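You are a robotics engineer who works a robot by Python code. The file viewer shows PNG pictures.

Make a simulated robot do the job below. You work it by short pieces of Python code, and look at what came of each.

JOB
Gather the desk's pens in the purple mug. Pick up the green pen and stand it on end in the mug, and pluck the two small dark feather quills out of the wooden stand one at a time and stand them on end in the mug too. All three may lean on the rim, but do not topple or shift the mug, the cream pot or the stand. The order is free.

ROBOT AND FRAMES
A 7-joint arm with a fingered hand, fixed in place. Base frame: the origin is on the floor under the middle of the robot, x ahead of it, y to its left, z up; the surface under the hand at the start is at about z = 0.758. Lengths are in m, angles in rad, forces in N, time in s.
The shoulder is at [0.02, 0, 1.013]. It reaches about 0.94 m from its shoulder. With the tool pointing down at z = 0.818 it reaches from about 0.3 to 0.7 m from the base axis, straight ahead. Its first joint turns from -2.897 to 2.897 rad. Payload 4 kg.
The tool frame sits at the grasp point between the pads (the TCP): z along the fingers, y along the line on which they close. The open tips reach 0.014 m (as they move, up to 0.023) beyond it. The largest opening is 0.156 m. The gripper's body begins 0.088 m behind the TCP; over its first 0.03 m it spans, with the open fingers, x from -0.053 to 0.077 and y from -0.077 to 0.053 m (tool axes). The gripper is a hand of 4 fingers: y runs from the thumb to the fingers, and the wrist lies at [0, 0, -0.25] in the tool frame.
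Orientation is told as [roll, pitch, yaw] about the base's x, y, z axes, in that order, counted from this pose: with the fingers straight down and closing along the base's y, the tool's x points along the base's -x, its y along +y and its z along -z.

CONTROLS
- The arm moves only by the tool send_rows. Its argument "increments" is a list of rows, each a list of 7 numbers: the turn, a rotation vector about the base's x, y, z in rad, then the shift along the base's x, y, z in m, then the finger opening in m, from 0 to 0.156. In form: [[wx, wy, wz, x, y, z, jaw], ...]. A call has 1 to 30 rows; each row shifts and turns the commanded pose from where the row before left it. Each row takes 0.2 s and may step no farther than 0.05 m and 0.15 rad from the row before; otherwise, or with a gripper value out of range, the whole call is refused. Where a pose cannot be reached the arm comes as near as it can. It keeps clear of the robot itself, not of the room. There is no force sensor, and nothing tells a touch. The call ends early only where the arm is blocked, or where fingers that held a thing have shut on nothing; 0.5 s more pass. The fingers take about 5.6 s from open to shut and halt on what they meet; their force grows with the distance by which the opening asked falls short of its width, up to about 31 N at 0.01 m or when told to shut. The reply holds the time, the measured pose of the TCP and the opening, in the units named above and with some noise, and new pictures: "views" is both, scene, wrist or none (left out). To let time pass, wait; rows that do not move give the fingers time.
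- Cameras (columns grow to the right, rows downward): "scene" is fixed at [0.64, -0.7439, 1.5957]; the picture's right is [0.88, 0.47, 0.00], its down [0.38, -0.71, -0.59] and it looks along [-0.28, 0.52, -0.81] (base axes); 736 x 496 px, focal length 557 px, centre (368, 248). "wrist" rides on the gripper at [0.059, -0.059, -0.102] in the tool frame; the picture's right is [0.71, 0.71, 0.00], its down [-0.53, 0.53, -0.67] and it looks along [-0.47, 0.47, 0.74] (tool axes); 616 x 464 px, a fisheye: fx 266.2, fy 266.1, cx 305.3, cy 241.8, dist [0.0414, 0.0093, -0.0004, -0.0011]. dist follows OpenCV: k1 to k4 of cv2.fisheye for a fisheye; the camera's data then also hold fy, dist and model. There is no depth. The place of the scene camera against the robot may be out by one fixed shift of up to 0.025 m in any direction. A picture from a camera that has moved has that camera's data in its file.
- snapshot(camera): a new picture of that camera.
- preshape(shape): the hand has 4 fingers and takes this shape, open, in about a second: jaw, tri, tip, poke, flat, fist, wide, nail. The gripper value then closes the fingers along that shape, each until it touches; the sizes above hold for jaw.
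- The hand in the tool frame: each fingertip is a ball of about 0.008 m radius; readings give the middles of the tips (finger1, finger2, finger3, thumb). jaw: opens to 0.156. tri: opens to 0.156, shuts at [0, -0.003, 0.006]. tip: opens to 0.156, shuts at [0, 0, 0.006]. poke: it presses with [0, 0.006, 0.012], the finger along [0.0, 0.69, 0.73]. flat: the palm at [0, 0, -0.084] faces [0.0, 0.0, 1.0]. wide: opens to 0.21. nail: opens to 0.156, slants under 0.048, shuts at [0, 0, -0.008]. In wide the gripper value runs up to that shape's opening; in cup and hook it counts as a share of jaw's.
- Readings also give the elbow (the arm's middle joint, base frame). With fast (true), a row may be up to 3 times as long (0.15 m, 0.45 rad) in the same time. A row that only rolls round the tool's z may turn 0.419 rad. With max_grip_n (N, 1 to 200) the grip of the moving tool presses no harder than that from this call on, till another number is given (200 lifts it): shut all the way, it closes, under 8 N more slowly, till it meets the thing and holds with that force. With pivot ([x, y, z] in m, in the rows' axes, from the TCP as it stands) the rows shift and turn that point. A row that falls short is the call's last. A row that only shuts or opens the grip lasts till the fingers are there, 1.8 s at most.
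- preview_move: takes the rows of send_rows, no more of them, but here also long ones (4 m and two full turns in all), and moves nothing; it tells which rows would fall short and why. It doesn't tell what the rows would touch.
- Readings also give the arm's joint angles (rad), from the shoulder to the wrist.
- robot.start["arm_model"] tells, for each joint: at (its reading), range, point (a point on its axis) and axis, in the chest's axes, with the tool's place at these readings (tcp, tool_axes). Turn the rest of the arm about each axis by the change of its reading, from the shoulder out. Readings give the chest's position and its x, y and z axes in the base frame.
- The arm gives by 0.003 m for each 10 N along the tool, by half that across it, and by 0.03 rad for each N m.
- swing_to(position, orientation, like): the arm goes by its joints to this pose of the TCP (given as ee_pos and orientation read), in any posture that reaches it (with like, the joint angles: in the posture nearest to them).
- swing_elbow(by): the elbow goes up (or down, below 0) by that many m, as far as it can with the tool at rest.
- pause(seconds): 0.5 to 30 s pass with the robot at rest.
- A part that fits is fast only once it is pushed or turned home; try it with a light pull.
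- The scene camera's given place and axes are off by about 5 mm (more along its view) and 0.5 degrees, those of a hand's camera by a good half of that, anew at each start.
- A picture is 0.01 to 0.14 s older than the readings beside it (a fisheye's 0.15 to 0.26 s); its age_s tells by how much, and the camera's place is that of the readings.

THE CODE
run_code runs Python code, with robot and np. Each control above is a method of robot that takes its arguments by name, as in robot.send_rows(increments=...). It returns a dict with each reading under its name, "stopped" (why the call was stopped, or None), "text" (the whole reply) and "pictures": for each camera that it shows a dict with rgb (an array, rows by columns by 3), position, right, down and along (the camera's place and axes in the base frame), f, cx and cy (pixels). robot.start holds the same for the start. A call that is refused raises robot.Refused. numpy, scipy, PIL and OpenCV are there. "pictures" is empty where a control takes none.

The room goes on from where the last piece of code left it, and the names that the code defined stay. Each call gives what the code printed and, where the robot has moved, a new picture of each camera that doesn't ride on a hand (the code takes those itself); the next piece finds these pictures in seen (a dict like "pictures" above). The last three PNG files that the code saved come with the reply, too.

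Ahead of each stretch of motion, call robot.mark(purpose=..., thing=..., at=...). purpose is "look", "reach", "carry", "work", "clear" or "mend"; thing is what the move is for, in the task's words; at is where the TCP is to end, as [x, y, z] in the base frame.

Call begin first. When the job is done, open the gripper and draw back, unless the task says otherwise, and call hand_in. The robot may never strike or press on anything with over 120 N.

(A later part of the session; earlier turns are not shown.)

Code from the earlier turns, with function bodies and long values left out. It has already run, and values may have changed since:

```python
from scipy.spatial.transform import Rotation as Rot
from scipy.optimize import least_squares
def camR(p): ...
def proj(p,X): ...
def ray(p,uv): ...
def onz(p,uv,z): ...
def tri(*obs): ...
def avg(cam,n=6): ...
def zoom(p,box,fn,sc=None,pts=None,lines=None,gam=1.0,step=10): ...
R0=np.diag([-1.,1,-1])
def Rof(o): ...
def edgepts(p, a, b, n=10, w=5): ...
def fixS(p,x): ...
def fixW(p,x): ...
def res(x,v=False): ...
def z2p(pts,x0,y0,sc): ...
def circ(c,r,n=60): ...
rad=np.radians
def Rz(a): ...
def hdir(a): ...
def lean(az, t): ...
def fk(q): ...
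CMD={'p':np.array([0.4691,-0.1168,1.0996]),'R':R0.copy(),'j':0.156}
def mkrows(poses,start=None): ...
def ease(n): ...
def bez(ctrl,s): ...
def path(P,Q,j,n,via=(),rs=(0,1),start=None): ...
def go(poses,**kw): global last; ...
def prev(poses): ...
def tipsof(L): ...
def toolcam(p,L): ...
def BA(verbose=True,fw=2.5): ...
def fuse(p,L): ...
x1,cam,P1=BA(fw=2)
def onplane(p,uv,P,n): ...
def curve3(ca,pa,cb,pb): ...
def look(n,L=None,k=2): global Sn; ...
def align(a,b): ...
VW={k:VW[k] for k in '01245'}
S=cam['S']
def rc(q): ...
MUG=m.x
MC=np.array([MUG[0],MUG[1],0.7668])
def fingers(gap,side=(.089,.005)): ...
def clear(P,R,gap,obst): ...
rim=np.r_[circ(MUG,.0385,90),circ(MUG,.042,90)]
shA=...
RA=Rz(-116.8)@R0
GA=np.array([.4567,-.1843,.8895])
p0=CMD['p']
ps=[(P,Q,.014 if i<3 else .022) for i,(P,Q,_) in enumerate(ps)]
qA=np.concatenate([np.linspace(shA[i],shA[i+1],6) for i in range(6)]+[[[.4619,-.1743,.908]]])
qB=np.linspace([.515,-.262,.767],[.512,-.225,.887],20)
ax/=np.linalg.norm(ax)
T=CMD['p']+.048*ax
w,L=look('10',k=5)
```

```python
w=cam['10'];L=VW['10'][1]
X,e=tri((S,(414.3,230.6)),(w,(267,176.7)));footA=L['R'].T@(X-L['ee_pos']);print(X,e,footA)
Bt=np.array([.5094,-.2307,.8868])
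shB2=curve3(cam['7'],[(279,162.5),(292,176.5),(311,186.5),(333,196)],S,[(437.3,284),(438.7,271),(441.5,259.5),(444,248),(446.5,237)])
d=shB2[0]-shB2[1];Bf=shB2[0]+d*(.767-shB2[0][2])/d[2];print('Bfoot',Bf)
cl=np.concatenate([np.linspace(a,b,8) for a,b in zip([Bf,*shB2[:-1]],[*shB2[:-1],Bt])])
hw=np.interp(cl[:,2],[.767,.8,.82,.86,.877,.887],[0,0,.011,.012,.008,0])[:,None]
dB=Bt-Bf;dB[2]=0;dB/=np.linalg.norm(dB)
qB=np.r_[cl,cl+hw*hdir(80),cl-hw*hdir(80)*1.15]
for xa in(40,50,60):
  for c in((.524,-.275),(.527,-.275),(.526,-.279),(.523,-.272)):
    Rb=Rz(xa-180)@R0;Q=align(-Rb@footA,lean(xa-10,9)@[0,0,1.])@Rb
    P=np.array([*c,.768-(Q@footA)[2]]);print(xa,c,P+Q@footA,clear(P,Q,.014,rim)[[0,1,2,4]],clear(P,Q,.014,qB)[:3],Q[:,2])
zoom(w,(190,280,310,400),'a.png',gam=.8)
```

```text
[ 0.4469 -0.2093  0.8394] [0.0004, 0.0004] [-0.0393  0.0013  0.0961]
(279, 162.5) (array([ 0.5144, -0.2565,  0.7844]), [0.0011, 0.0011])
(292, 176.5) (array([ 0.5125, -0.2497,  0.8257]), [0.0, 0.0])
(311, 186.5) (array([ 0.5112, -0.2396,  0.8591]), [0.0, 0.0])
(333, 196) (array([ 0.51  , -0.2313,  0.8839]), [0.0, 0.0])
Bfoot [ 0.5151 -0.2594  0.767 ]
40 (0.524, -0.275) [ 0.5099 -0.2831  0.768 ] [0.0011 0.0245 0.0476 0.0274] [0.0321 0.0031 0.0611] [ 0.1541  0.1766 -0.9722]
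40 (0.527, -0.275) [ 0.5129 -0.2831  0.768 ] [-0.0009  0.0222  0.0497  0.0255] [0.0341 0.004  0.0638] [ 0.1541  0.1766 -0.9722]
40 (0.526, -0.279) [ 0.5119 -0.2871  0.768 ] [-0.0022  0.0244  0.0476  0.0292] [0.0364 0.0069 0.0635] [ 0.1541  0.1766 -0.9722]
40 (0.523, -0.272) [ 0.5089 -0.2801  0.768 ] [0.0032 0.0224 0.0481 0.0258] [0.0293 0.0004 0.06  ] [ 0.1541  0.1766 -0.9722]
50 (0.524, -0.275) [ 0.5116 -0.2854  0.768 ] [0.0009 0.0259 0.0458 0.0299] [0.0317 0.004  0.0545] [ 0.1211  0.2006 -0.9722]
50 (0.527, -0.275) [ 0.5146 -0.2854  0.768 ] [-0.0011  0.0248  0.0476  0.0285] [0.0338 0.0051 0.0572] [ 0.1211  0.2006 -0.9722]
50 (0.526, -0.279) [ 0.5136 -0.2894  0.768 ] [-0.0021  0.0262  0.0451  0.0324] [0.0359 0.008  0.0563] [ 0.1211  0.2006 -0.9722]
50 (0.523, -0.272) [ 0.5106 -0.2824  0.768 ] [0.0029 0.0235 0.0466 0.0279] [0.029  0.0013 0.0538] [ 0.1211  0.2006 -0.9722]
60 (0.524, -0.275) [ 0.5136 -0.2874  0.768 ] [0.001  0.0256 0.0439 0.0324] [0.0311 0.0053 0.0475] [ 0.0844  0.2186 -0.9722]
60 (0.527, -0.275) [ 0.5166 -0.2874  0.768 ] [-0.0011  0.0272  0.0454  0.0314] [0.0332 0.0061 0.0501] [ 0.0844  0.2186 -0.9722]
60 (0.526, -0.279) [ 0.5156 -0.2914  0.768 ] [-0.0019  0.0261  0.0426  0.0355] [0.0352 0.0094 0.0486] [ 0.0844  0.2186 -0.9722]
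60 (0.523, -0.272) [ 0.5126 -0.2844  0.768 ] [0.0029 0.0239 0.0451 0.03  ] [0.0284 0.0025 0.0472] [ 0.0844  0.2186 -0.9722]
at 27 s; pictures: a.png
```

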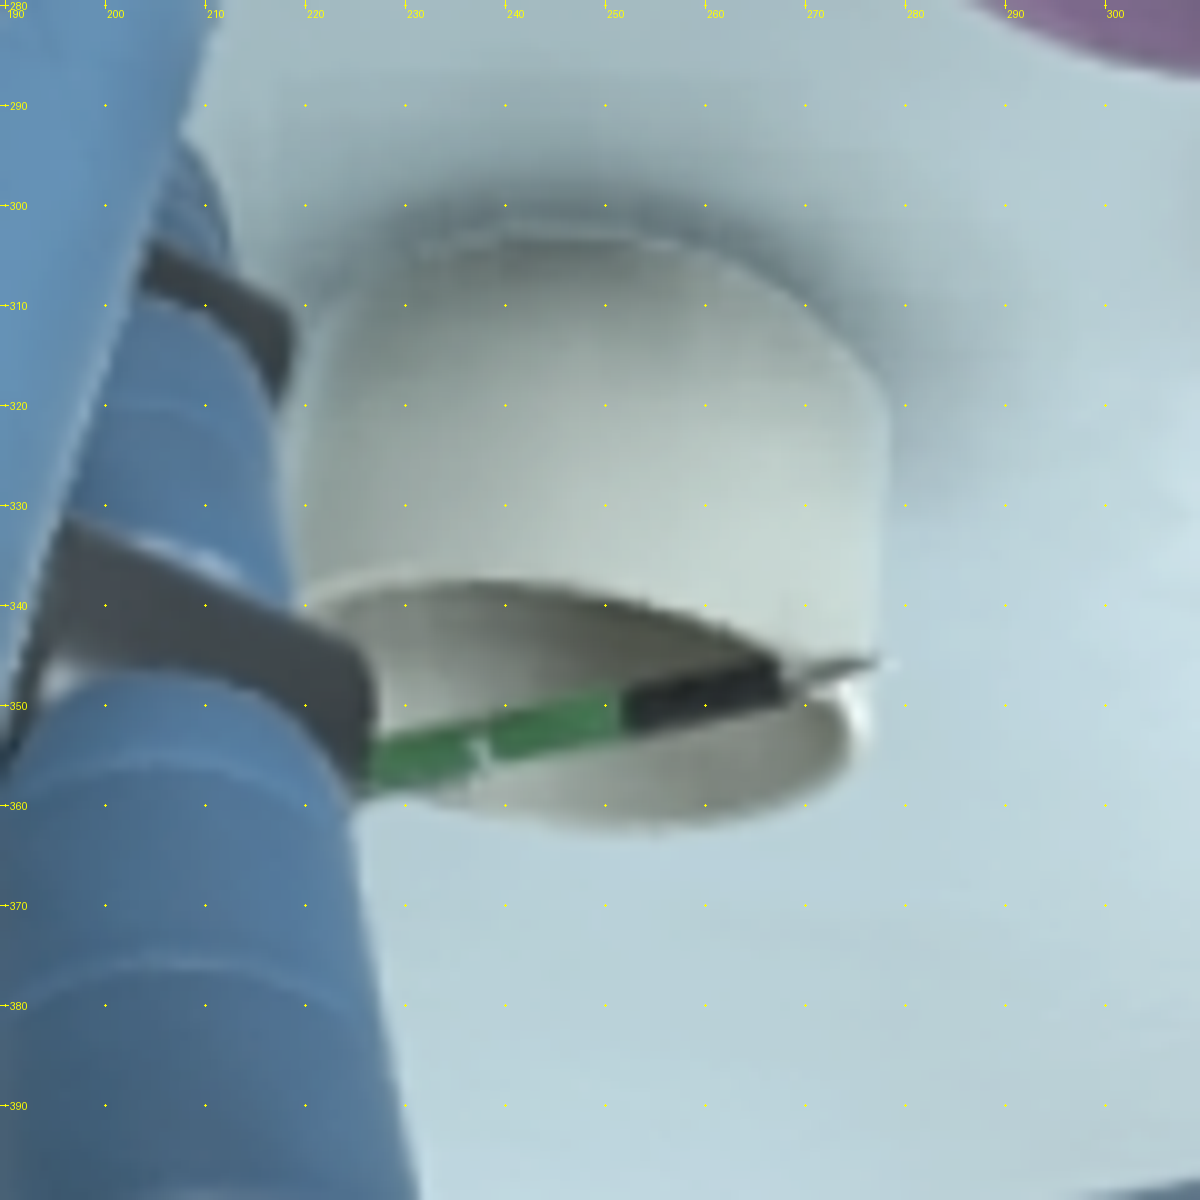

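```python
for nm,a,b in(('tip',(381.3,398.8),(277.5,345.5)),('joint',(346.3,409.9),(251.6,350.8)),('ring',(323.9,417.4),(237.5,354.7))): print(nm,tri((S,a),(cam['10'],b)))
for xa in(90,100,110):
  for c in((.519,-.283),(.517,-.283),(.516,-.285)):
    Rb=Rz(xa-180)@R0;Q=align(-Rb@footA,lean(xa+180,6)@[0,0,1.])@Rb
    P=np.array([*c,.768-(Q@footA)[2]]);print(xa,P,P+Q@footA,clear(P,Q,.014,rim)[[0,1,2,4]],clear(P,Q,.014,qB)[:3],np.linalg.norm(P-.25*Q[:,2]-[.02,0,1.013]).round(3))
```

```text
tip (array([ 0.5278, -0.4989,  0.8394]), [0.0007, 0.0007])
joint (array([ 0.4912, -0.5351,  0.8399]), [0.0015, 0.0015])
ring (array([ 0.4695, -0.5587,  0.8418]), [0.0014, 0.0014])
90 [ 0.519  -0.283   0.8712] [ 0.519  -0.2722  0.768 ] [0.0046 0.0126 0.046  0.0425] [0.0281 0.019  0.0267] 0.648
90 [ 0.517  -0.283   0.8712] [ 0.517  -0.2722  0.768 ] [0.0058 0.0117 0.0459 0.0424] [0.0268 0.0194 0.0262] 0.646
90 [ 0.516  -0.285   0.8712] [ 0.516  -0.2742  0.768 ] [0.0056 0.0101 0.0451 0.0444] [0.0277 0.0216 0.0249] 0.647
100 [ 0.519  -0.283   0.8712] [ 0.5171 -0.2723  0.768 ] [0.006  0.0107 0.0455 0.0433] [0.0258 0.0216 0.0248] 0.662
100 [ 0.517  -0.283   0.8712] [ 0.5151 -0.2723  0.768 ] [0.0072 0.0099 0.0456 0.0429] [0.0244 0.022  0.0251] 0.661
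100 [ 0.516  -0.285   0.8712] [ 0.5141 -0.2743  0.768 ] [0.0071 0.0082 0.0449 0.0447] [0.0253 0.0242 0.0242] 0.661
110 [ 0.519  -0.283   0.8712] [ 0.5153 -0.2728  0.768 ] [0.0075 0.0089 0.0452 0.0437] [0.0233 0.0242 0.0263] 0.675
110 [ 0.517  -0.283   0.8712] [ 0.5133 -0.2728  0.768 ] [0.0088 0.0082 0.0455 0.043 ] [0.0219 0.0246 0.0272] 0.673
110 [ 0.516  -0.285   0.8712] [ 0.5123 -0.2748  0.768 ] [0.0089 0.0066 0.0449 0.0446] [0.0227 0.0267 0.0269] 0.673
at 27 s; pictures: none, as the robot has not moved
```

```python
xa=102;Rb=Rz(xa-180)@R0;RpA=align(-Rb@footA,lean(xa+180,6.5)@[0,0,1.])@Rb
PpA=np.array([.5175,-.2835,.768-(RpA@footA)[2]]);up=PpA+[0,0,.108]
ps=path(up,RpA,0.0,15,via=[CMD['p']+[.005,.008,.075],up+[-.004,.004,.065]],rs=(.12,.92))
ok=True
for P,Q,_ in ps:
    f=np.linspace(P,P+Q@footA,20);a=np.linalg.norm(f[:,None]-qB,axis=2).min();b=np.linalg.norm(f[:,None]-rim,axis=2).min();c=min(clear(P,Q,0,qB).min(),clear(P,Q,0,rim).min())
    print(f[-1],a.round(3),b.round(3),c);ok&=min(a,b,c)>.018
assert ok
prev(ps+[(PpA,RpA,0.)])
robot.mark(purpose='carry',thing='second feather quill',at=PpA.tolist())
go(ps)
w,L=look('11',k=4)
zoom(w,(0,0,616,464),'a.png',pts=proj(w,[L['ee_pos']+L['R']@footA,PpA+RpA@footA,Bt,Bf]),lines=[proj(w,circ(MUG,MUG[3]))],gam=.7,step=50)
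zoom(Sn,(380,170,520,330),'b.png',pts=proj(Sn,[L['ee_pos']+L['R']@footA]),gam=.7)
zoom(w,(215,115,345,245),'c.png',pts=proj(w,[L['ee_pos']+L['R']@footA,PpA+RpA@footA,Bt,Bf]),gam=.5)
```

```text
[ 0.4463 -0.2083  0.8456] 0.067 0.047 0.0737
[ 0.4474 -0.2087  0.8548] 0.065 0.045 0.0787
[ 0.4499 -0.2108  0.8662] 0.062 0.042 0.0845
[ 0.4557 -0.2127  0.8772] 0.056 0.04 0.0906
[ 0.4629 -0.2174  0.8881] 0.048 0.04 0.0963
[ 0.4712 -0.2246  0.8976] 0.04 0.042 0.1016
[ 0.48   -0.2338  0.9049] 0.035 0.046 0.1062
[ 0.4887 -0.2437  0.9092] 0.033 0.051 0.1099
[ 0.4966 -0.253   0.9102] 0.035 0.055 0.1122
[ 0.5033 -0.2607  0.908 ] 0.036 0.057 0.1107
[ 0.5083 -0.266   0.9029] 0.035 0.056 0.1046
[ 0.5117 -0.2686  0.8959] 0.032 0.052 0.097
[ 0.5136 -0.2696  0.8882] 0.029 0.046 0.0893
[ 0.5147 -0.2715  0.8809] 0.027 0.04 0.0841
[ 0.5151 -0.272   0.876 ] 0.025 0.036 0.0804
every row is in reach
fingertips at the last pose, as now bent (base frame): [[0.5, -0.199, 0.916], [0.526, -0.279, 0.866], [0.535, -0.366, 0.823], [0.511, -0.282, 0.866]]
clock: 30.4
ee_pos: [0.5179, -0.2847, 0.9794]
orientation: [-0.012, 0.505, -1.367]
finger_gap: 0.0011
shape: tip
fingertips: [[0.0967, 0.0001, 0.0018], [0.0003, 0.0091, 0.006], [-0.0974, 0.0004, 0.0019], [0.0002, -0.006, 0.0064]]
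joint angles: [0.63, 1.03, -0.082, 0.508, -2.737, -1.991, 2.34]
elbow: [0.2601, -0.1778, 1.1489]
joints allow a turn about the tool's z of: [0.698, -5.236]
chest position: [-0.0003, 0.0005, 1.0134]
chest axes: [[1.0, 0.0, 0.0], [0.0, 1.0, 0.0], [0.0, 0.0, 1.0]]
stopped None err [ 0.0004 -0.0012  0.0003] [ 0.0036 -0.001  -0.0045]
fused [ 0.5176 -0.2841  0.9793] [ 0.0001 -0.0006  0.0002]
at 30 s; pictures: scene, a.png, b.png, c.png
```

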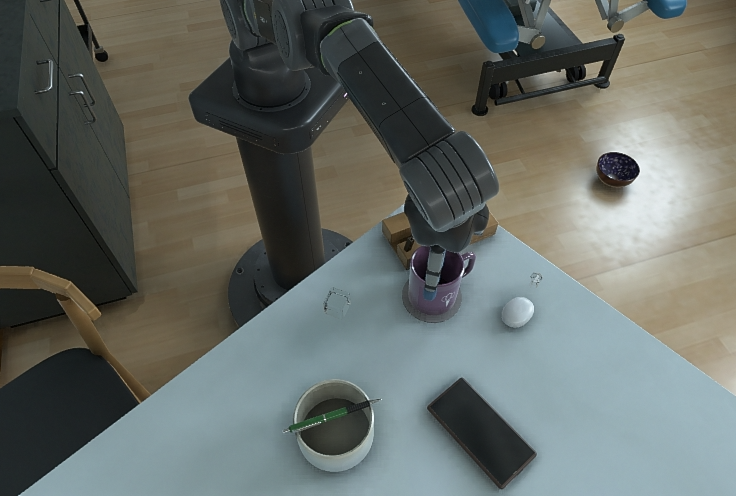

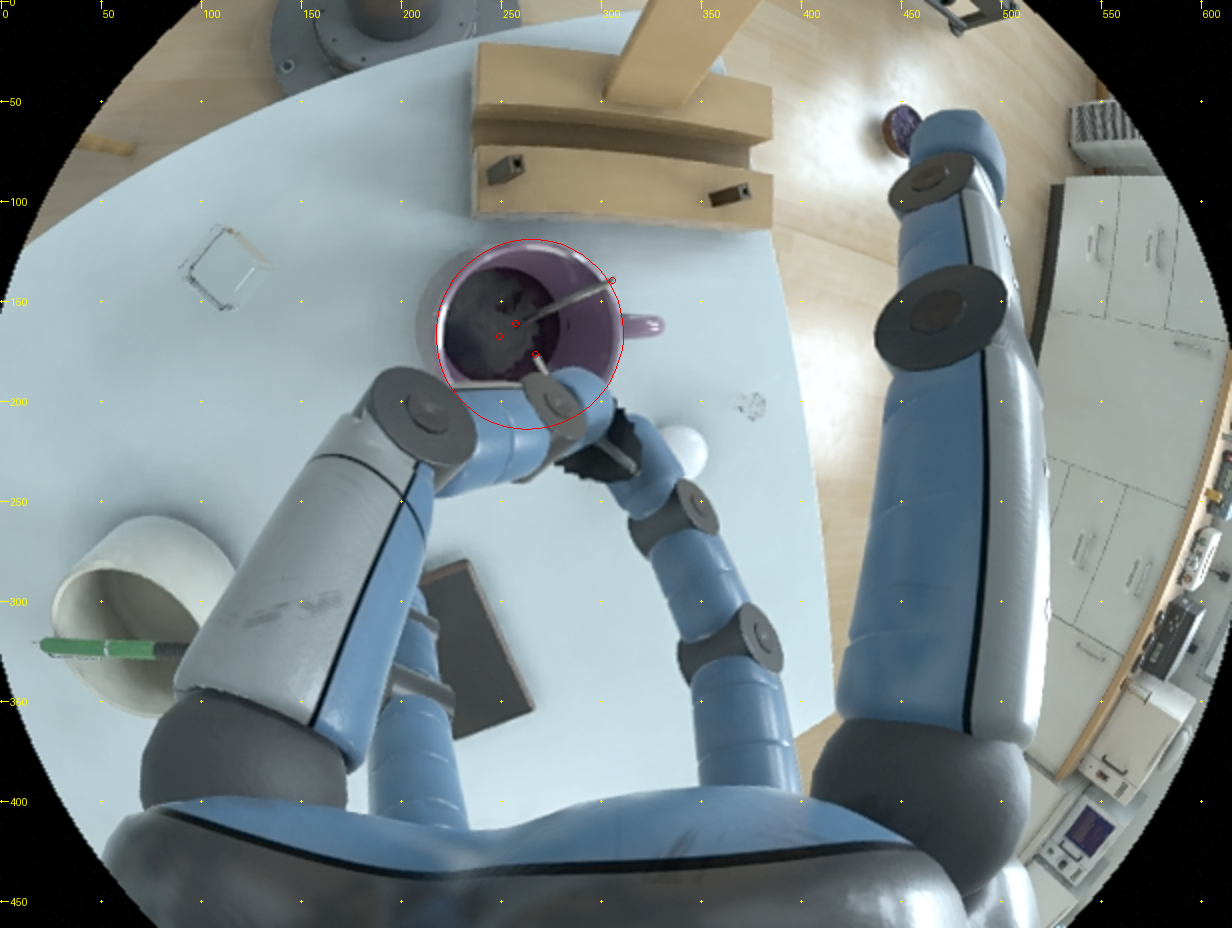

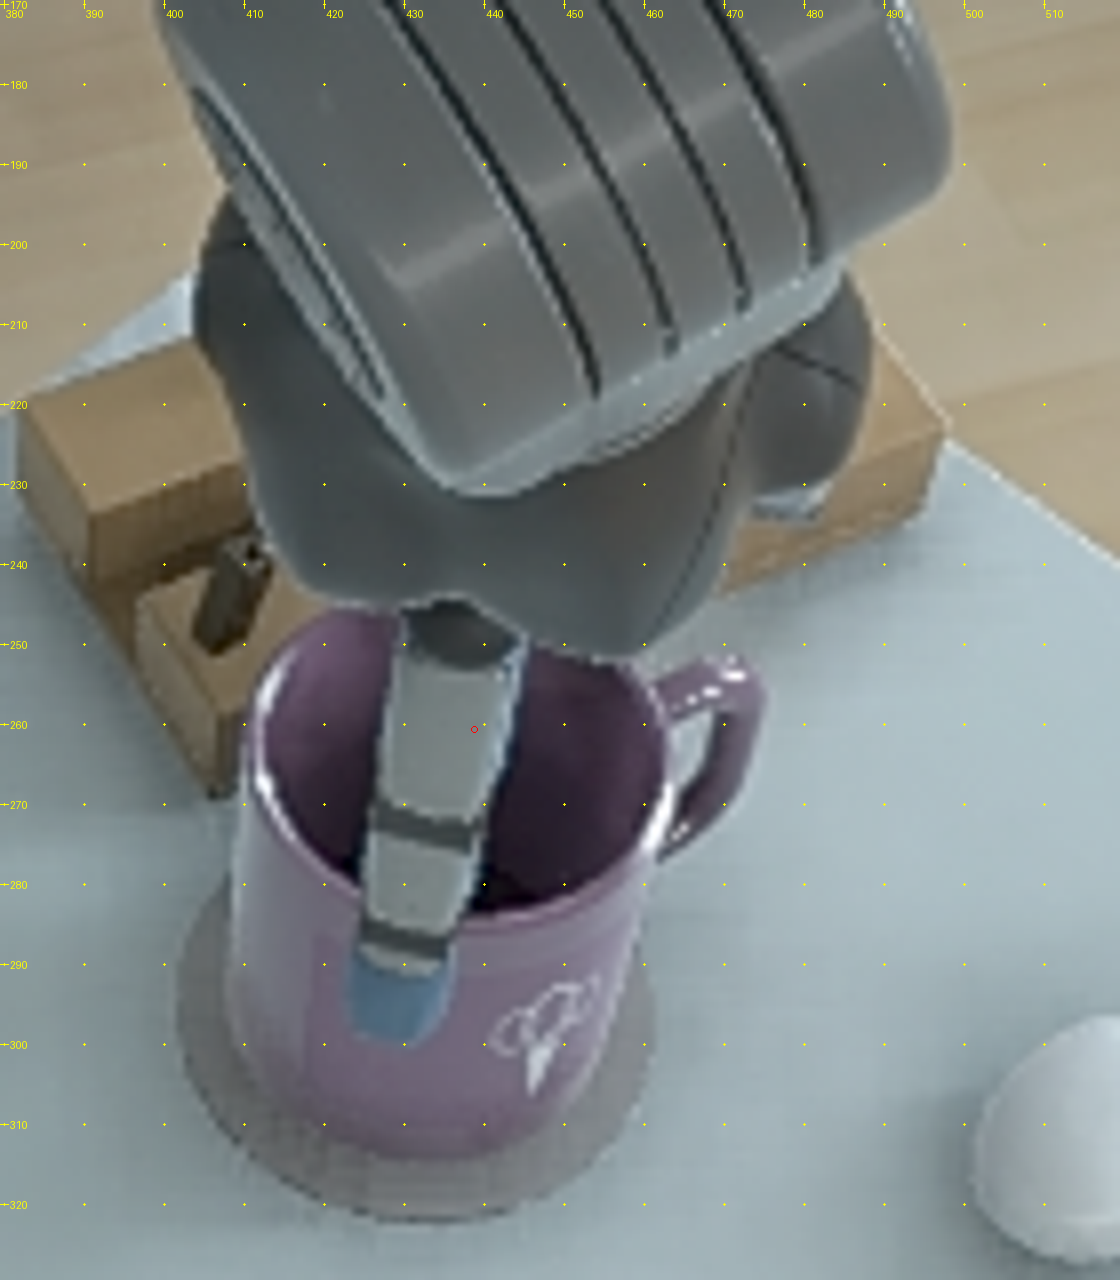

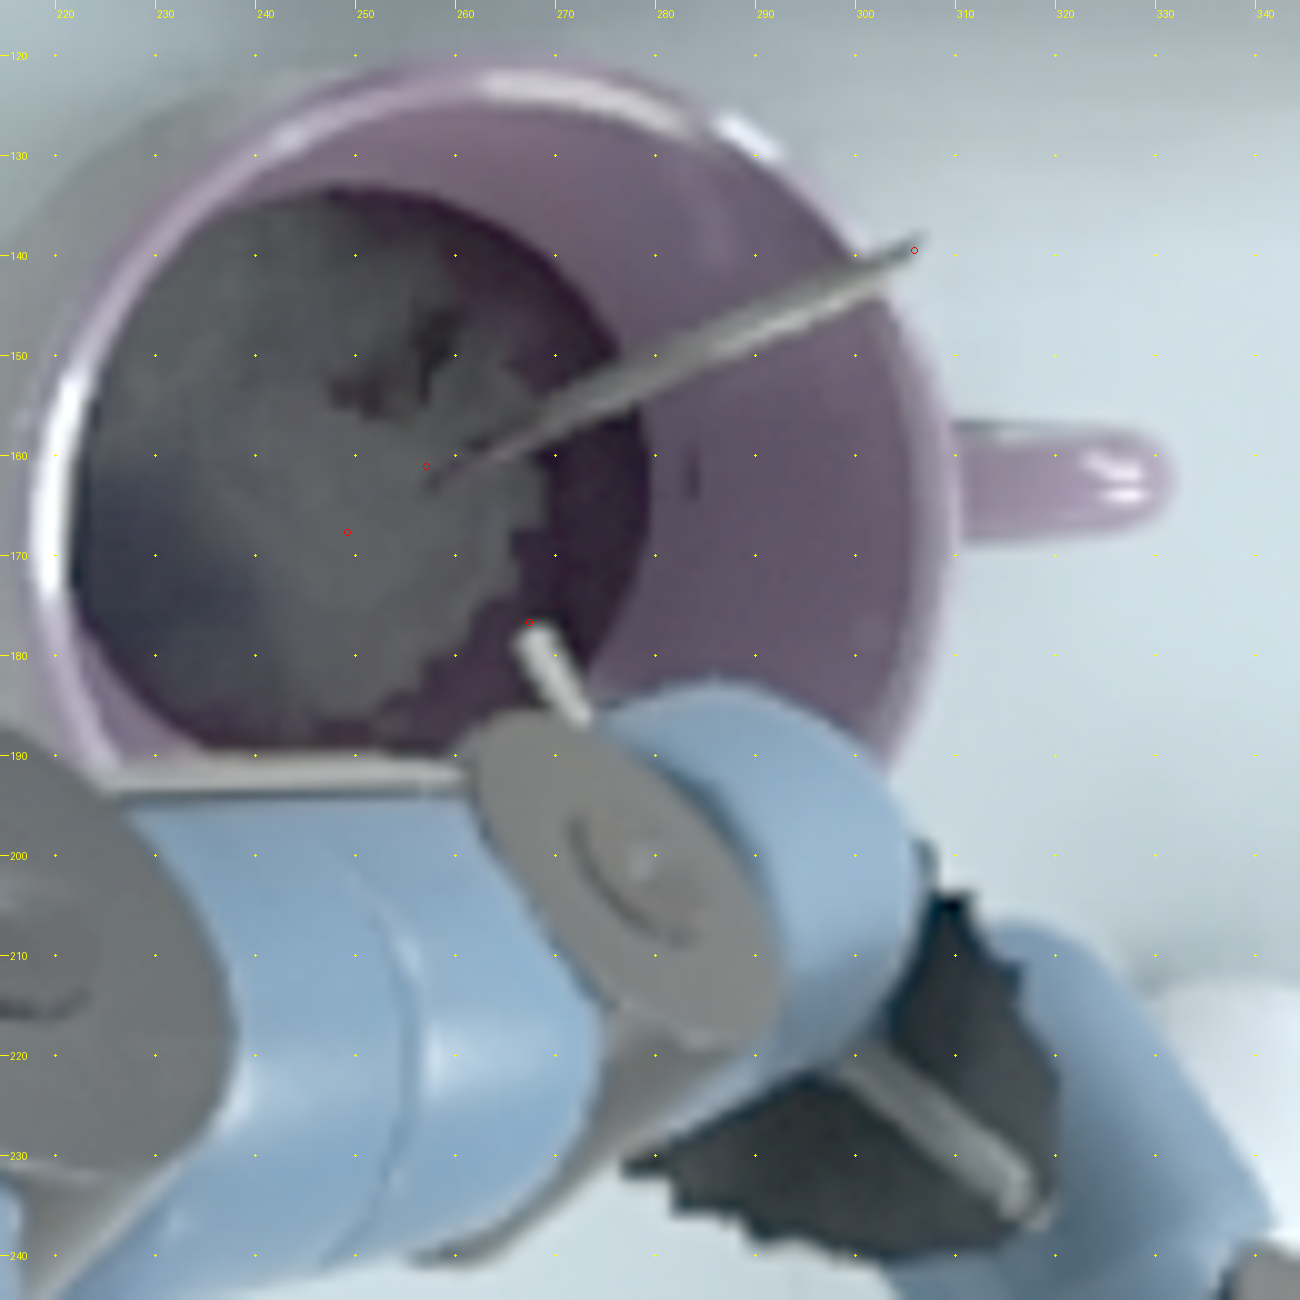

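```python
ps=path(PpA+[0,.0005,0],RpA,0.0,12);prev(ps)
go(ps)
w,L=look('12')
zoom(w,(170,80,400,300),'a.png',lines=[proj(w,circ(MUG,MUG[3]))],gam=.55,step=20)
zoom(cam['11'],(5,245,125,365),'b.png',gam=.8)
print(clear(L['ee_pos'],L['R'],.014,rim),L['ee_pos']+L['R']@footA)
```

```text
every row is in reach
fingertips at the last pose, as now bent (base frame): [[0.5, -0.199, 0.916], [0.526, -0.279, 0.866], [0.535, -0.366, 0.823], [0.511, -0.282, 0.866]]
clock: 33.3
ee_pos: [0.5175, -0.2834, 0.8726]
orientation: [-0.012, 0.505, -1.365]
finger_gap: 0.0011
shape: tip
fingertips: [[0.0967, 0.0001, 0.0018], [0.0003, 0.0091, 0.006], [-0.0974, 0.0004, 0.0019], [0.0002, -0.006, 0.0064]]
joint angles: [0.504, 1.056, -0.367, 0.796, -2.546, -1.761, 2.155]
elbow: [0.2729, -0.1563, 1.1434]
joints allow a turn about the tool's z of: [0.873, -5.236]
chest position: [-0.0003, 0.0005, 1.0134]
chest axes: [[1.0, 0.0, 0.0], [0.0, 1.0, 0.0], [0.0, 0.0, 1.0]]
stopped None err [ 0.     -0.0004  0.0015] [ 0.0036 -0.001  -0.0025]
fused [ 0.5178 -0.2832  0.8725] [ 0.0003 -0.0002  0.0013]
[0.0079 0.0106 0.0472 0.0763 0.0432 0.0612] [ 0.5155 -0.2714  0.7694]
at 33 s; pictures: scene, a.png, b.png
```

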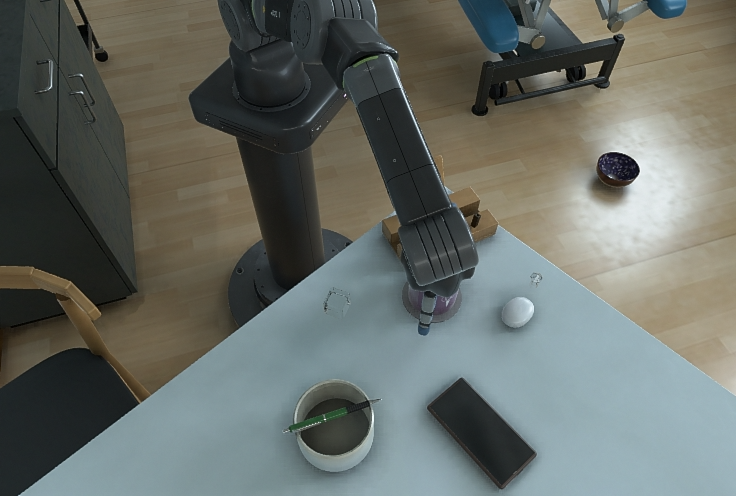

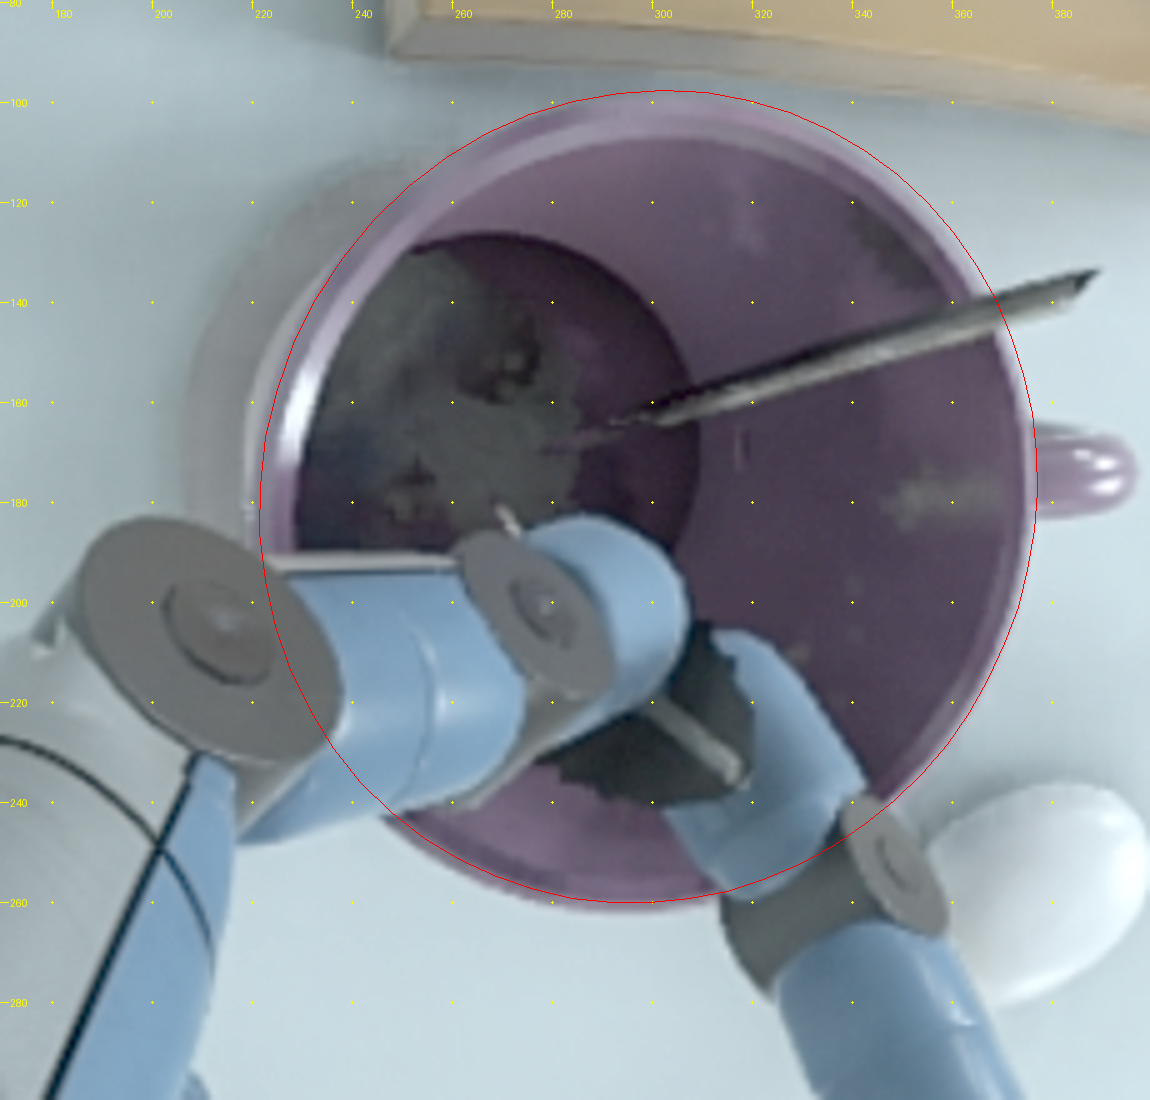

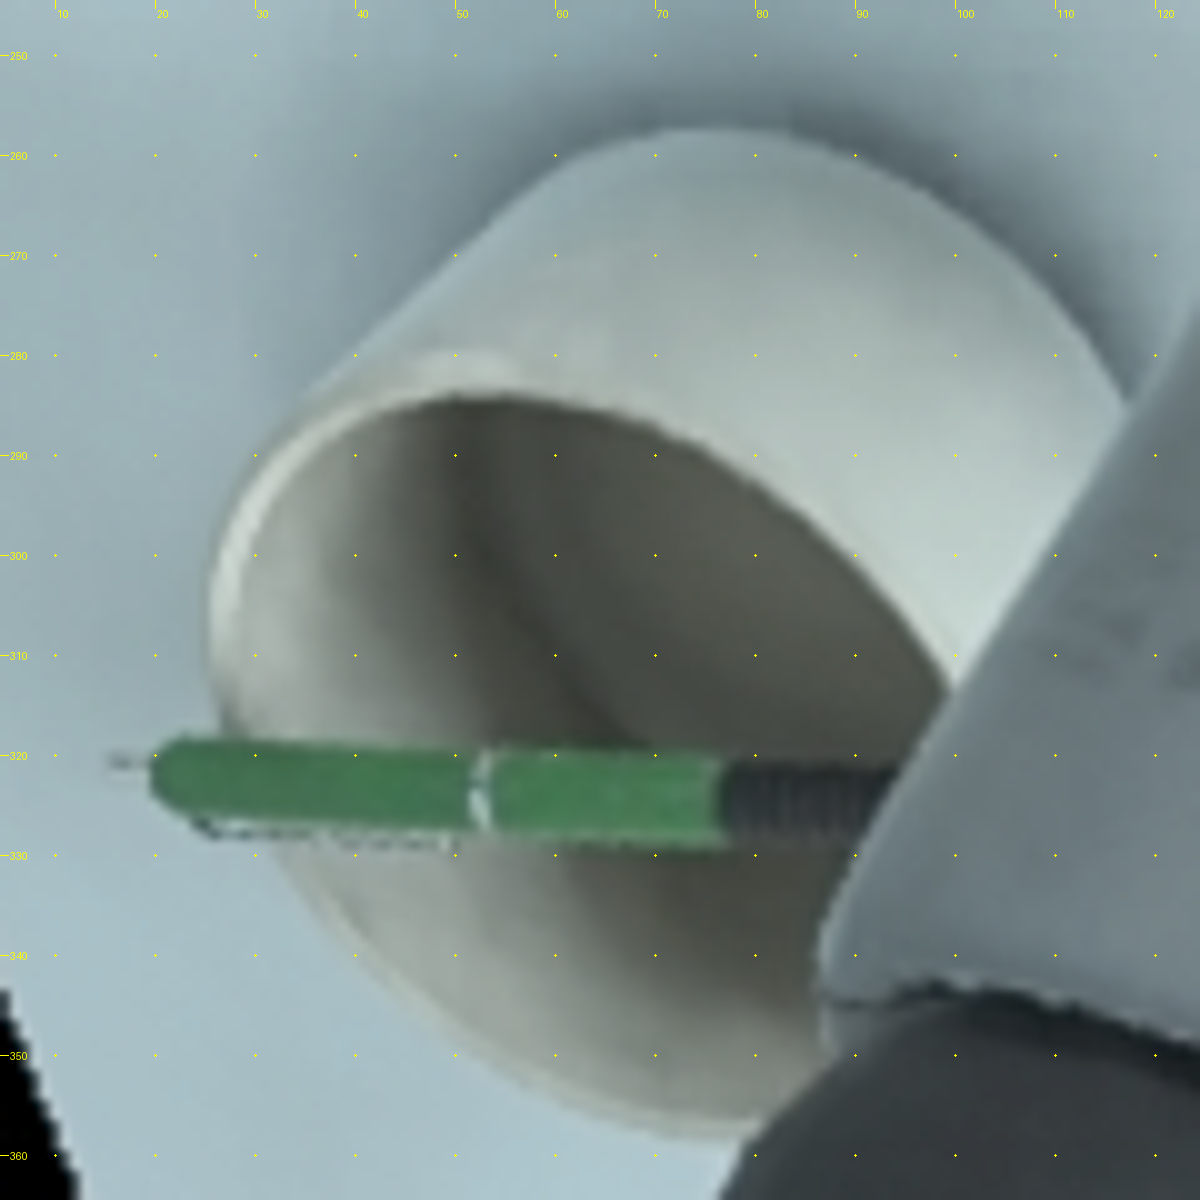

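```python
robot.mark(purpose='clear',thing='second feather quill',at=(CMD['p']+[0,0,.06]).tolist())
go([(CMD['p'],CMD['R'],0.015)])
w,L=look('13')
zoom(w,(170,80,400,300),'a.png',lines=[proj(w,circ(MUG,MUG[3]))],gam=.55,step=20)
PEN={}
for nm,obs in{'tip':[(S,(381.3,398.8)),(cam['10'],(277.5,345.5))],'joint':[(S,(346.3,409.9)),(cam['10'],(251.6,350.8)),(cam['11'],(77,325))],'ring':[(S,(323.9,417.4)),(cam['10'],(237.5,354.7)),(cam['11'],(53.2,323.5))],'back':[(S,(282.2,430.8)),(cam['11'],(15.3,321))]}.items():
    PEN[nm],e=tri(*obs);print(nm,PEN[nm],e)
potI_S=z2p([(660,175),(510,200),(385,280),(300,400),(270,530),(330,720),(450,850),(620,901),(820,850),(950,720),(1015,560),(990,380),(900,255),(790,195)],270,365,10)
potI_11=z2p([(240,620),(270,500),(360,420),(480,395),(620,412),(760,480),(880,590),(945,680)],5,245,10)
potI_10=z2p([(330,600),(480,580),(620,598),(740,640),(850,740)],190,280,10)
m=least_squares(lambda q:np.concatenate([[np.linalg.norm(onz(c,u,q[2])[:2]-q[:2])-q[3] for u in U] for c,U in((S,potI_S),(cam['11'],potI_11),(cam['10'],potI_10))]),[.48,-.55,.835,.05]);POT=m.x;print(POT,m.fun)
```

```text
clock: 34.9
ee_pos: [0.5176, -0.2833, 0.8725]
orientation: [-0.012, 0.505, -1.365]
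finger_gap: 0.0144
shape: tip
fingertips: [[0.1103, 0.0, -0.0063], [0.0002, 0.0155, 0.006], [-0.1098, 0.0, -0.0071], [0.0, -0.0147, 0.006]]
joint angles: [0.504, 1.056, -0.367, 0.796, -2.546, -1.759, 2.155]
elbow: [0.2729, -0.1563, 1.1434]
joints allow a turn about the tool's z of: [0.873, -5.236]
chest position: [-0.0003, 0.0005, 1.0134]
chest axes: [[1.0, 0.0, 0.0], [0.0, 1.0, 0.0], [0.0, 0.0, 1.0]]
stopped None err [ 0.0001 -0.0003  0.0014] [ 0.0036 -0.001  -0.0025]
fused [ 0.518  -0.2833  0.8723] [ 0.0005 -0.0003  0.0012]
tip [ 0.5278 -0.4989  0.8394] [0.0007, 0.0007]
joint [ 0.4918 -0.5351  0.84  ] [0.001, 0.002, 0.001]
ring [ 0.4696 -0.558   0.841 ] [0.0011, 0.002, 0.0013]
back [ 0.43   -0.5993  0.839 ] [0.0007, 0.0007]
[ 0.4811 -0.5493  0.8359  0.0507] [-0.0013 -0.0005  0.0001  0.0007  0.0008 -0.001   0.0001  0.0005  0.0004
 -0.0005  0.0004  0.0004  0.0003 -0.0006 -0.0014 -0.0003 -0.     -0.0001
  0.0009  0.0013  0.0008  0.0006  0.0013  0.0003 -0.001  -0.0025  0.0002]
at 35 s; pictures: scene, a.png
```

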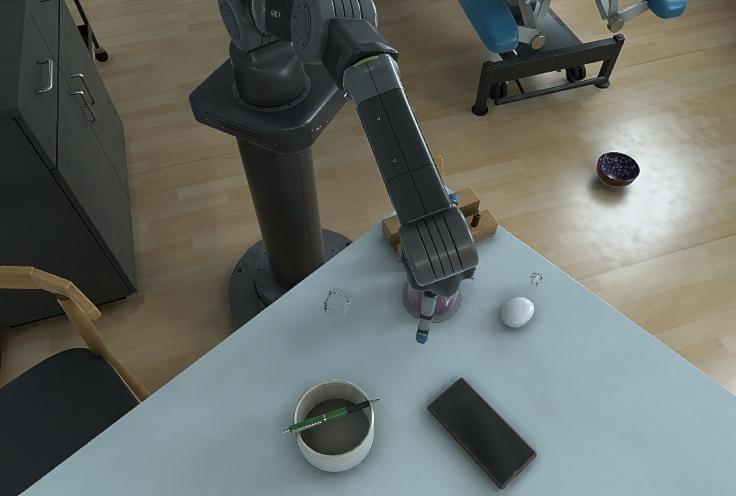

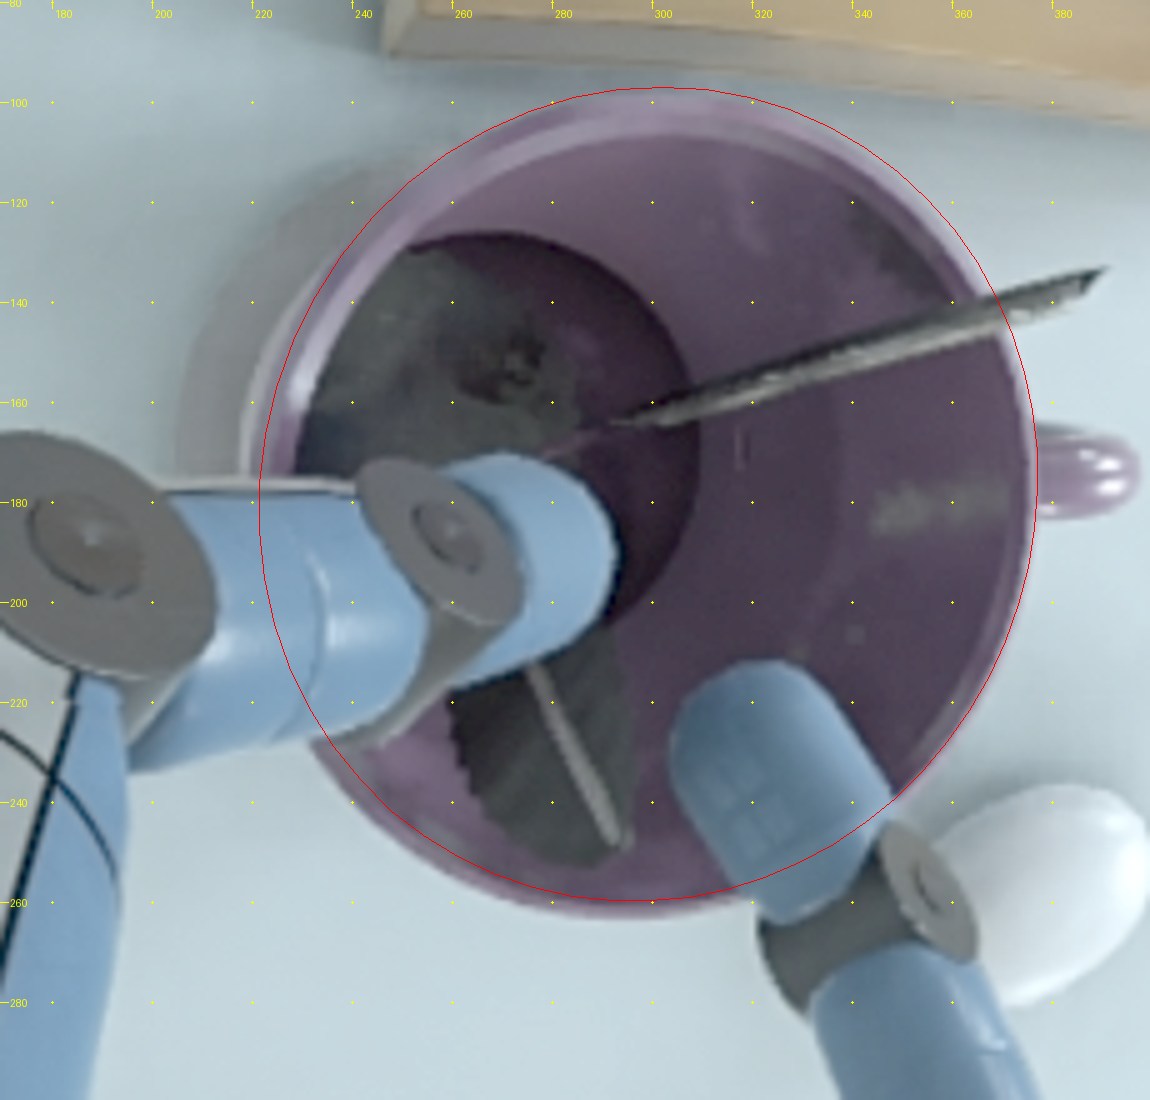

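```python
u=PEN['tip']-PEN['back'];u[2]=0;u/=np.linalg.norm(u);azp=np.degrees(np.arctan2(u[1],u[0]));print(azp)
def Rgrasp(azp,tilt=30,roll=14): return Rot.from_rotvec(hdir(azp)*rad(-roll)).as_matrix()@lean(azp,tilt)@Rz(azp-180)@R0
Rg=Rgrasp(azp)
pin=PEN['joint']+.0125*u;G=pin-.006*Rg[:,2]
app=np.cross(Rg[:,1],u);app*=np.sign(app[2]);print(G,app,np.linalg.norm(G-.25*Rg[:,2]-[.02,0,1.013]))
prim=np.r_[circ(POT,.0507,100),circ(POT,.055,100)];penpts=np.linspace(PEN['back'],PEN['tip'],40)
print('pot clr',clear(G,Rg,.024,prim))
qA2=np.linspace([.5155,-.2714,.767],[.519,-.296,.889],20);qA2=np.r_[qA2,qA2[8:18]+.012*hdir(102),qA2[8:18]-.012*hdir(102)]
PG=G+.045*app;p0=CMD['p']
ps=path(PG,Rg,.026,24,via=[p0+[0,0,.085],p0+[0,-.005,.125],p0+[-.01,-.12,.10],PG+.06*app],rs=(.07,.9))
ps=[(P,Q,.015 if i<4 else .026) for i,(P,Q,_) in enumerate(ps)]
for P,Q,j in ps: print(P,clear(P,Q,j,qA2).min(),clear(P,Q,j,qB).min(),clear(P,Q,j,rim).min(),clear(P,Q,j,np.r_[prim,penpts]).min(),np.linalg.norm(P-.25*Q[:,2]-[.02,0,1.013]).round(3))
print(np.abs(mkrows(ps)).max(0))
def Rplace(Rg,u,az,ln):
    ut=Rg.T@u;yt=np.array([0,1.,0]);yt-=ut*(yt@ut);yt/=np.linalg.norm(yt)
    U=lean(az,ln)@[0,0,1.];Y=hdir(az+90)
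    return np.c_[U,Y,np.cross(U,Y)]@np.c_[ut,yt,np.cross(ut,yt)].T
Rp=Rplace(Rg,u,192,7.5);print(Rp)
Pp=MC+.007*hdir(192)+.103*(Rp@Rg.T@u)-.006*Rp[:,2];print(Pp,clear(Pp,Rp,.02,rim),clear(Pp,Rp,.02,qB),clear(Pp,Rp,.02,qA2))
prev(ps+[(G,Rg,.024),(G+[0,0,.1],Rg,.024),(Pp+[0,0,.115],Rp,.024),(Pp,Rp,.024)])
```

```text
45.74768077140248
[ 0.5017 -0.5231  0.845 ] [-0.1733  0.1688  0.9703] 0.6646603798657216
pot clr [ 0.0093 -0.0019  0.0456  0.0623  0.0392  0.0652]
[ 0.5175 -0.283   0.8771] 0.0057 0.0243 0.0111 0.1048 0.666
[ 0.5175 -0.2831  0.8857] 0.0062 0.0282 0.0173 0.1044 0.667
[ 0.5175 -0.2835  0.8962] 0.0117 0.0337 0.0263 0.1047 0.669
[ 0.5174 -0.2843  0.908 ] 0.016 0.0402 0.0366 0.104 0.665
[ 0.5173 -0.2862  0.9203] 0.0254 0.0506 0.0466 0.105 0.66
[ 0.517  -0.2896  0.9322] 0.033 0.0604 0.0577 0.1084 0.655
[ 0.5164 -0.295   0.9431] 0.0414 0.0714 0.0681 0.1137 0.65
[ 0.5156 -0.303   0.9524] 0.05 0.0742 0.0772 0.1203 0.647
[ 0.5144 -0.314   0.9597] 0.0591 0.0747 0.0852 0.1262 0.644
[ 0.5128 -0.328   0.9646] 0.0691 0.0745 0.0928 0.1317 0.642
[ 0.5108 -0.3448  0.967 ] 0.0753 0.0758 0.0965 0.1313 0.641
[ 0.5083 -0.3641  0.9671] 0.0628 0.0809 0.0894 0.1304 0.64
[ 0.5056 -0.385   0.965 ] 0.0543 0.0885 0.0805 0.1298 0.64
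[ 0.5027 -0.4067  0.9608] 0.0551 0.0965 0.0752 0.1295 0.641
[ 0.4998 -0.428   0.9551] 0.0613 0.1082 0.0764 0.1169 0.642
[ 0.4971 -0.4482  0.9481] 0.0709 0.123 0.0787 0.103 0.644
[ 0.4948 -0.4662  0.9401] 0.0839 0.1387 0.0882 0.0918 0.646
[ 0.4931 -0.4814  0.9315] 0.1004 0.1551 0.1018 0.0803 0.648
[ 0.492  -0.4936  0.9227] 0.117 0.1692 0.1163 0.0621 0.65
[ 0.4917 -0.5026  0.914 ] 0.1297 0.1803 0.1293 0.0463 0.653
[ 0.4918 -0.5088  0.9059] 0.1348 0.1844 0.1342 0.038 0.655
[ 0.4924 -0.5126  0.8986] 0.1379 0.187 0.1373 0.033 0.657
[ 0.4932 -0.5146  0.8927] 0.1395 0.1884 0.1388 0.0307 0.658
[ 0.4939 -0.5155  0.8887] 0.1402 0.189 0.1395 0.0301 0.658
[0.0756 0.0041 0.0696 0.0029 0.0217 0.0122 0.026 ]
[[ 0.3743  0.2079  0.9037]
 [ 0.0796 -0.9781  0.1921]
 [ 0.9239  0.     -0.3827]]
[ 0.4864 -0.2719  0.8712] [0.0041 0.0041 0.079  0.0876 0.0478 0.0619] [0.0295 0.0116 0.064  0.0848 0.0517 0.0757] [0.0124 0.0291 0.0595 0.0797 0.0495 0.0736]
every row is in reach
fingertips at the last pose, as now bent (base frame): [[0.522, -0.265, 0.976], [0.495, -0.286, 0.869], [0.439, -0.282, 0.773], [0.489, -0.256, 0.869]]
at 35 s; pictures: scene
```

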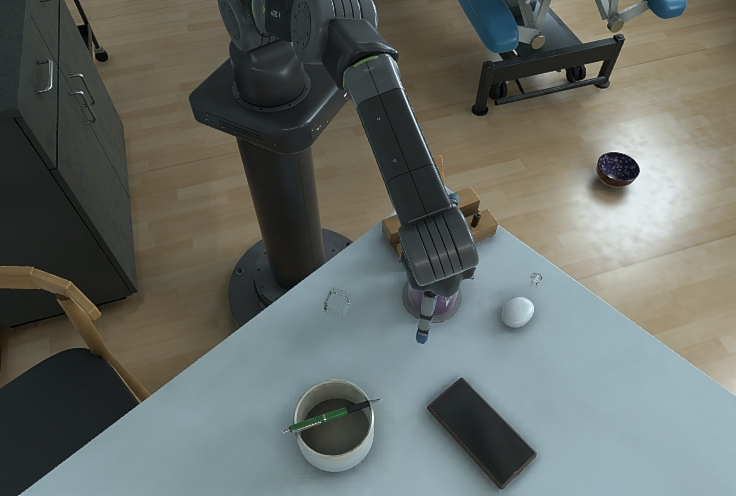

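```python
def lowz(P,R): return min((P+f@R.T)[:,2].min() for f in fingers(.02))-.008-.756
for tilt in(30,35,40):
  for roll in(11,14):
    for d in(.002,.005,.008):
        Rg=Rgrasp(azp,tilt,roll);G=PEN['joint']+d*u-.006*Rg[:,2];l=(PEN['joint']-PEN['back'])@u+d
        Rp=Rplace(Rg,u,192,6);Pp=MC+.008*hdir(192)+l*(Rp@Rg.T@u)-.006*Rp[:,2]+[0,0,.005]
        print(tilt,roll,d,round(l,3),'reach',np.linalg.norm(G-.25*Rg[:,2]-[.02,0,1.013]).round(3),'pot',clear(G,Rg,.02,prim)[:3],round(lowz(G,Rg),3),'| mug',clear(Pp,Rp,.016,rim)[:2],clear(Pp,Rp,.016,np.r_[qA2,qB])[:2],round(lowz(Pp,Rp),3))
```

```text
30 11 0.002 0.091 reach 0.675 pot [0.0162 0.0049 0.0351] 0.033 | mug [-0.0008 -0.0008] [0.0095 0.0082] 0.001
30 11 0.005 0.094 reach 0.675 pot [0.0143 0.0037 0.0381] 0.033 | mug [0.0019 0.0019] [0.0099 0.0086] 0.004
30 11 0.008 0.097 reach 0.675 pot [0.0123 0.0024 0.0411] 0.033 | mug [0.0047 0.0047] [0.0099 0.0094] 0.007
30 14 0.002 0.091 reach 0.663 pot [0.0171 0.0033 0.0351] 0.034 | mug [-0.0008 -0.0008] [0.0095 0.0082] 0.001
30 14 0.005 0.094 reach 0.664 pot [0.0151 0.0022 0.0381] 0.034 | mug [0.0019 0.0019] [0.0099 0.0086] 0.004
30 14 0.008 0.097 reach 0.664 pot [0.013  0.0011 0.0411] 0.034 | mug [0.0047 0.0047] [0.0099 0.0094] 0.007
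35 11 0.002 0.091 reach 0.679 pot [0.0155 0.0039 0.035 ] 0.025 | mug [0.0001 0.0001] [0.0096 0.0082] 0.007
35 11 0.005 0.094 reach 0.679 pot [0.0137 0.0029 0.038 ] 0.025 | mug [0.0027 0.0026] [0.0099 0.0086] 0.01
35 11 0.008 0.097 reach 0.68 pot [0.0119 0.0017 0.041 ] 0.025 | mug [0.0053 0.0053] [0.01   0.0094] 0.013
35 14 0.002 0.091 reach 0.668 pot [0.0165 0.0024 0.035 ] 0.026 | mug [0.0001 0.0001] [0.0096 0.0082] 0.007
35 14 0.005 0.094 reach 0.668 pot [0.0147 0.0014 0.038 ] 0.026 | mug [0.0027 0.0026] [0.0099 0.0086] 0.01
35 14 0.008 0.097 reach 0.669 pot [0.0127 0.0004 0.041 ] 0.026 | mug [0.0053 0.0053] [0.01   0.0094] 0.013
40 11 0.002 0.091 reach 0.683 pot [0.0148 0.0029 0.0352] 0.017 | mug [0.0008 0.0008] [0.0096 0.0083] 0.013
40 11 0.005 0.094 reach 0.684 pot [0.0131 0.0019 0.0382] 0.017 | mug [0.0034 0.0034] [0.0099 0.0087] 0.016
40 11 0.008 0.097 reach 0.685 pot [0.0113 0.0008 0.0411] 0.017 | mug [0.0059 0.0059] [0.01   0.0094] 0.019
40 14 0.002 0.091 reach 0.674 pot [0.0159 0.0013 0.0352] 0.017 | mug [0.0008 0.0008] [0.0096 0.0083] 0.013
40 14 0.005 0.094 reach 0.674 pot [0.0141 0.0004 0.0382] 0.017 | mug [0.0034 0.0034] [0.0099 0.0087] 0.016
40 14 0.008 0.097 reach 0.675 pot [ 0.0123 -0.0005  0.041 ] 0.017 | mug [0.0059 0.0059] [0.01   0.0094] 0.019
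at 35 s; pictures: none, as the robot has not moved
```

```python
Rg=Rgrasp(azp,37,11.5);G=PEN['joint']+.004*u-.006*Rg[:,2]
app=np.cross(Rg[:,1],u);app*=np.sign(app[2]);PG=G+.035*app;p0=CMD['p']
ps=path(PG,Rg,.02,25,via=[p0+[0,0,.09],p0+[0,-.005,.13],p0+[-.01,-.12,.105],PG+.065*app],rs=(.07,.9))
ps=[(P,Q,.015 if i<4 else .02) for i,(P,Q,_) in enumerate(ps)]
print([min(clear(P,Q,j,o).min() for P,Q,j in ps[3:]) for o in(qA2,qB,rim,prim,penpts)],max(np.linalg.norm(P-.25*Q[:,2]-[.02,0,1.013]) for P,Q,j in ps))
pv=robot.preview_move(increments=mkrows(ps+[(G,Rg,.02)]))['text'];print(pv);assert 'every row' in pv
robot.mark(purpose='reach',thing='green pen',at=G.tolist())
go(ps)
w,L=look('14',k=4)
zoom(w,(0,0,616,464),'a.png',pts=proj(w,list(PEN.values())),lines=[proj(w,circ(POT,POT[3]))],gam=.8,step=50)
zoom(Sn,(270,300,470,490),'b.png',pts=proj(Sn,tipsof(L)),gam=.7)
zoom(Sn,(385,210,495,330),'c.png',gam=.6)
```

```text
[np.float64(0.0161), np.float64(0.0401), np.float64(0.0366), np.float64(0.0292), np.float64(0.0175)] 0.67448692460733
would fall short: row 26 (row 26: joint 7 at its end (1 is at the shoulder); short by 0.028 m and 0.0 rad; another posture of the arm reaches the last pose)
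fingertips at the last pose, as now bent (base frame): [[0.57, -0.472, 0.786], [0.505, -0.543, 0.844], [0.428, -0.579, 0.916], [0.484, -0.522, 0.838]]
Traceback (most recent call last):
  File "code34", line 7, in <module>
    pv=robot.preview_move(increments=mkrows(ps+[(G,Rg,.02)]))['text'];print(pv);assert 'every row' in pv
                                                                                       ^^^^^^^^^^^^^^^^^
AssertionError
at 35 s; pictures: scene
```

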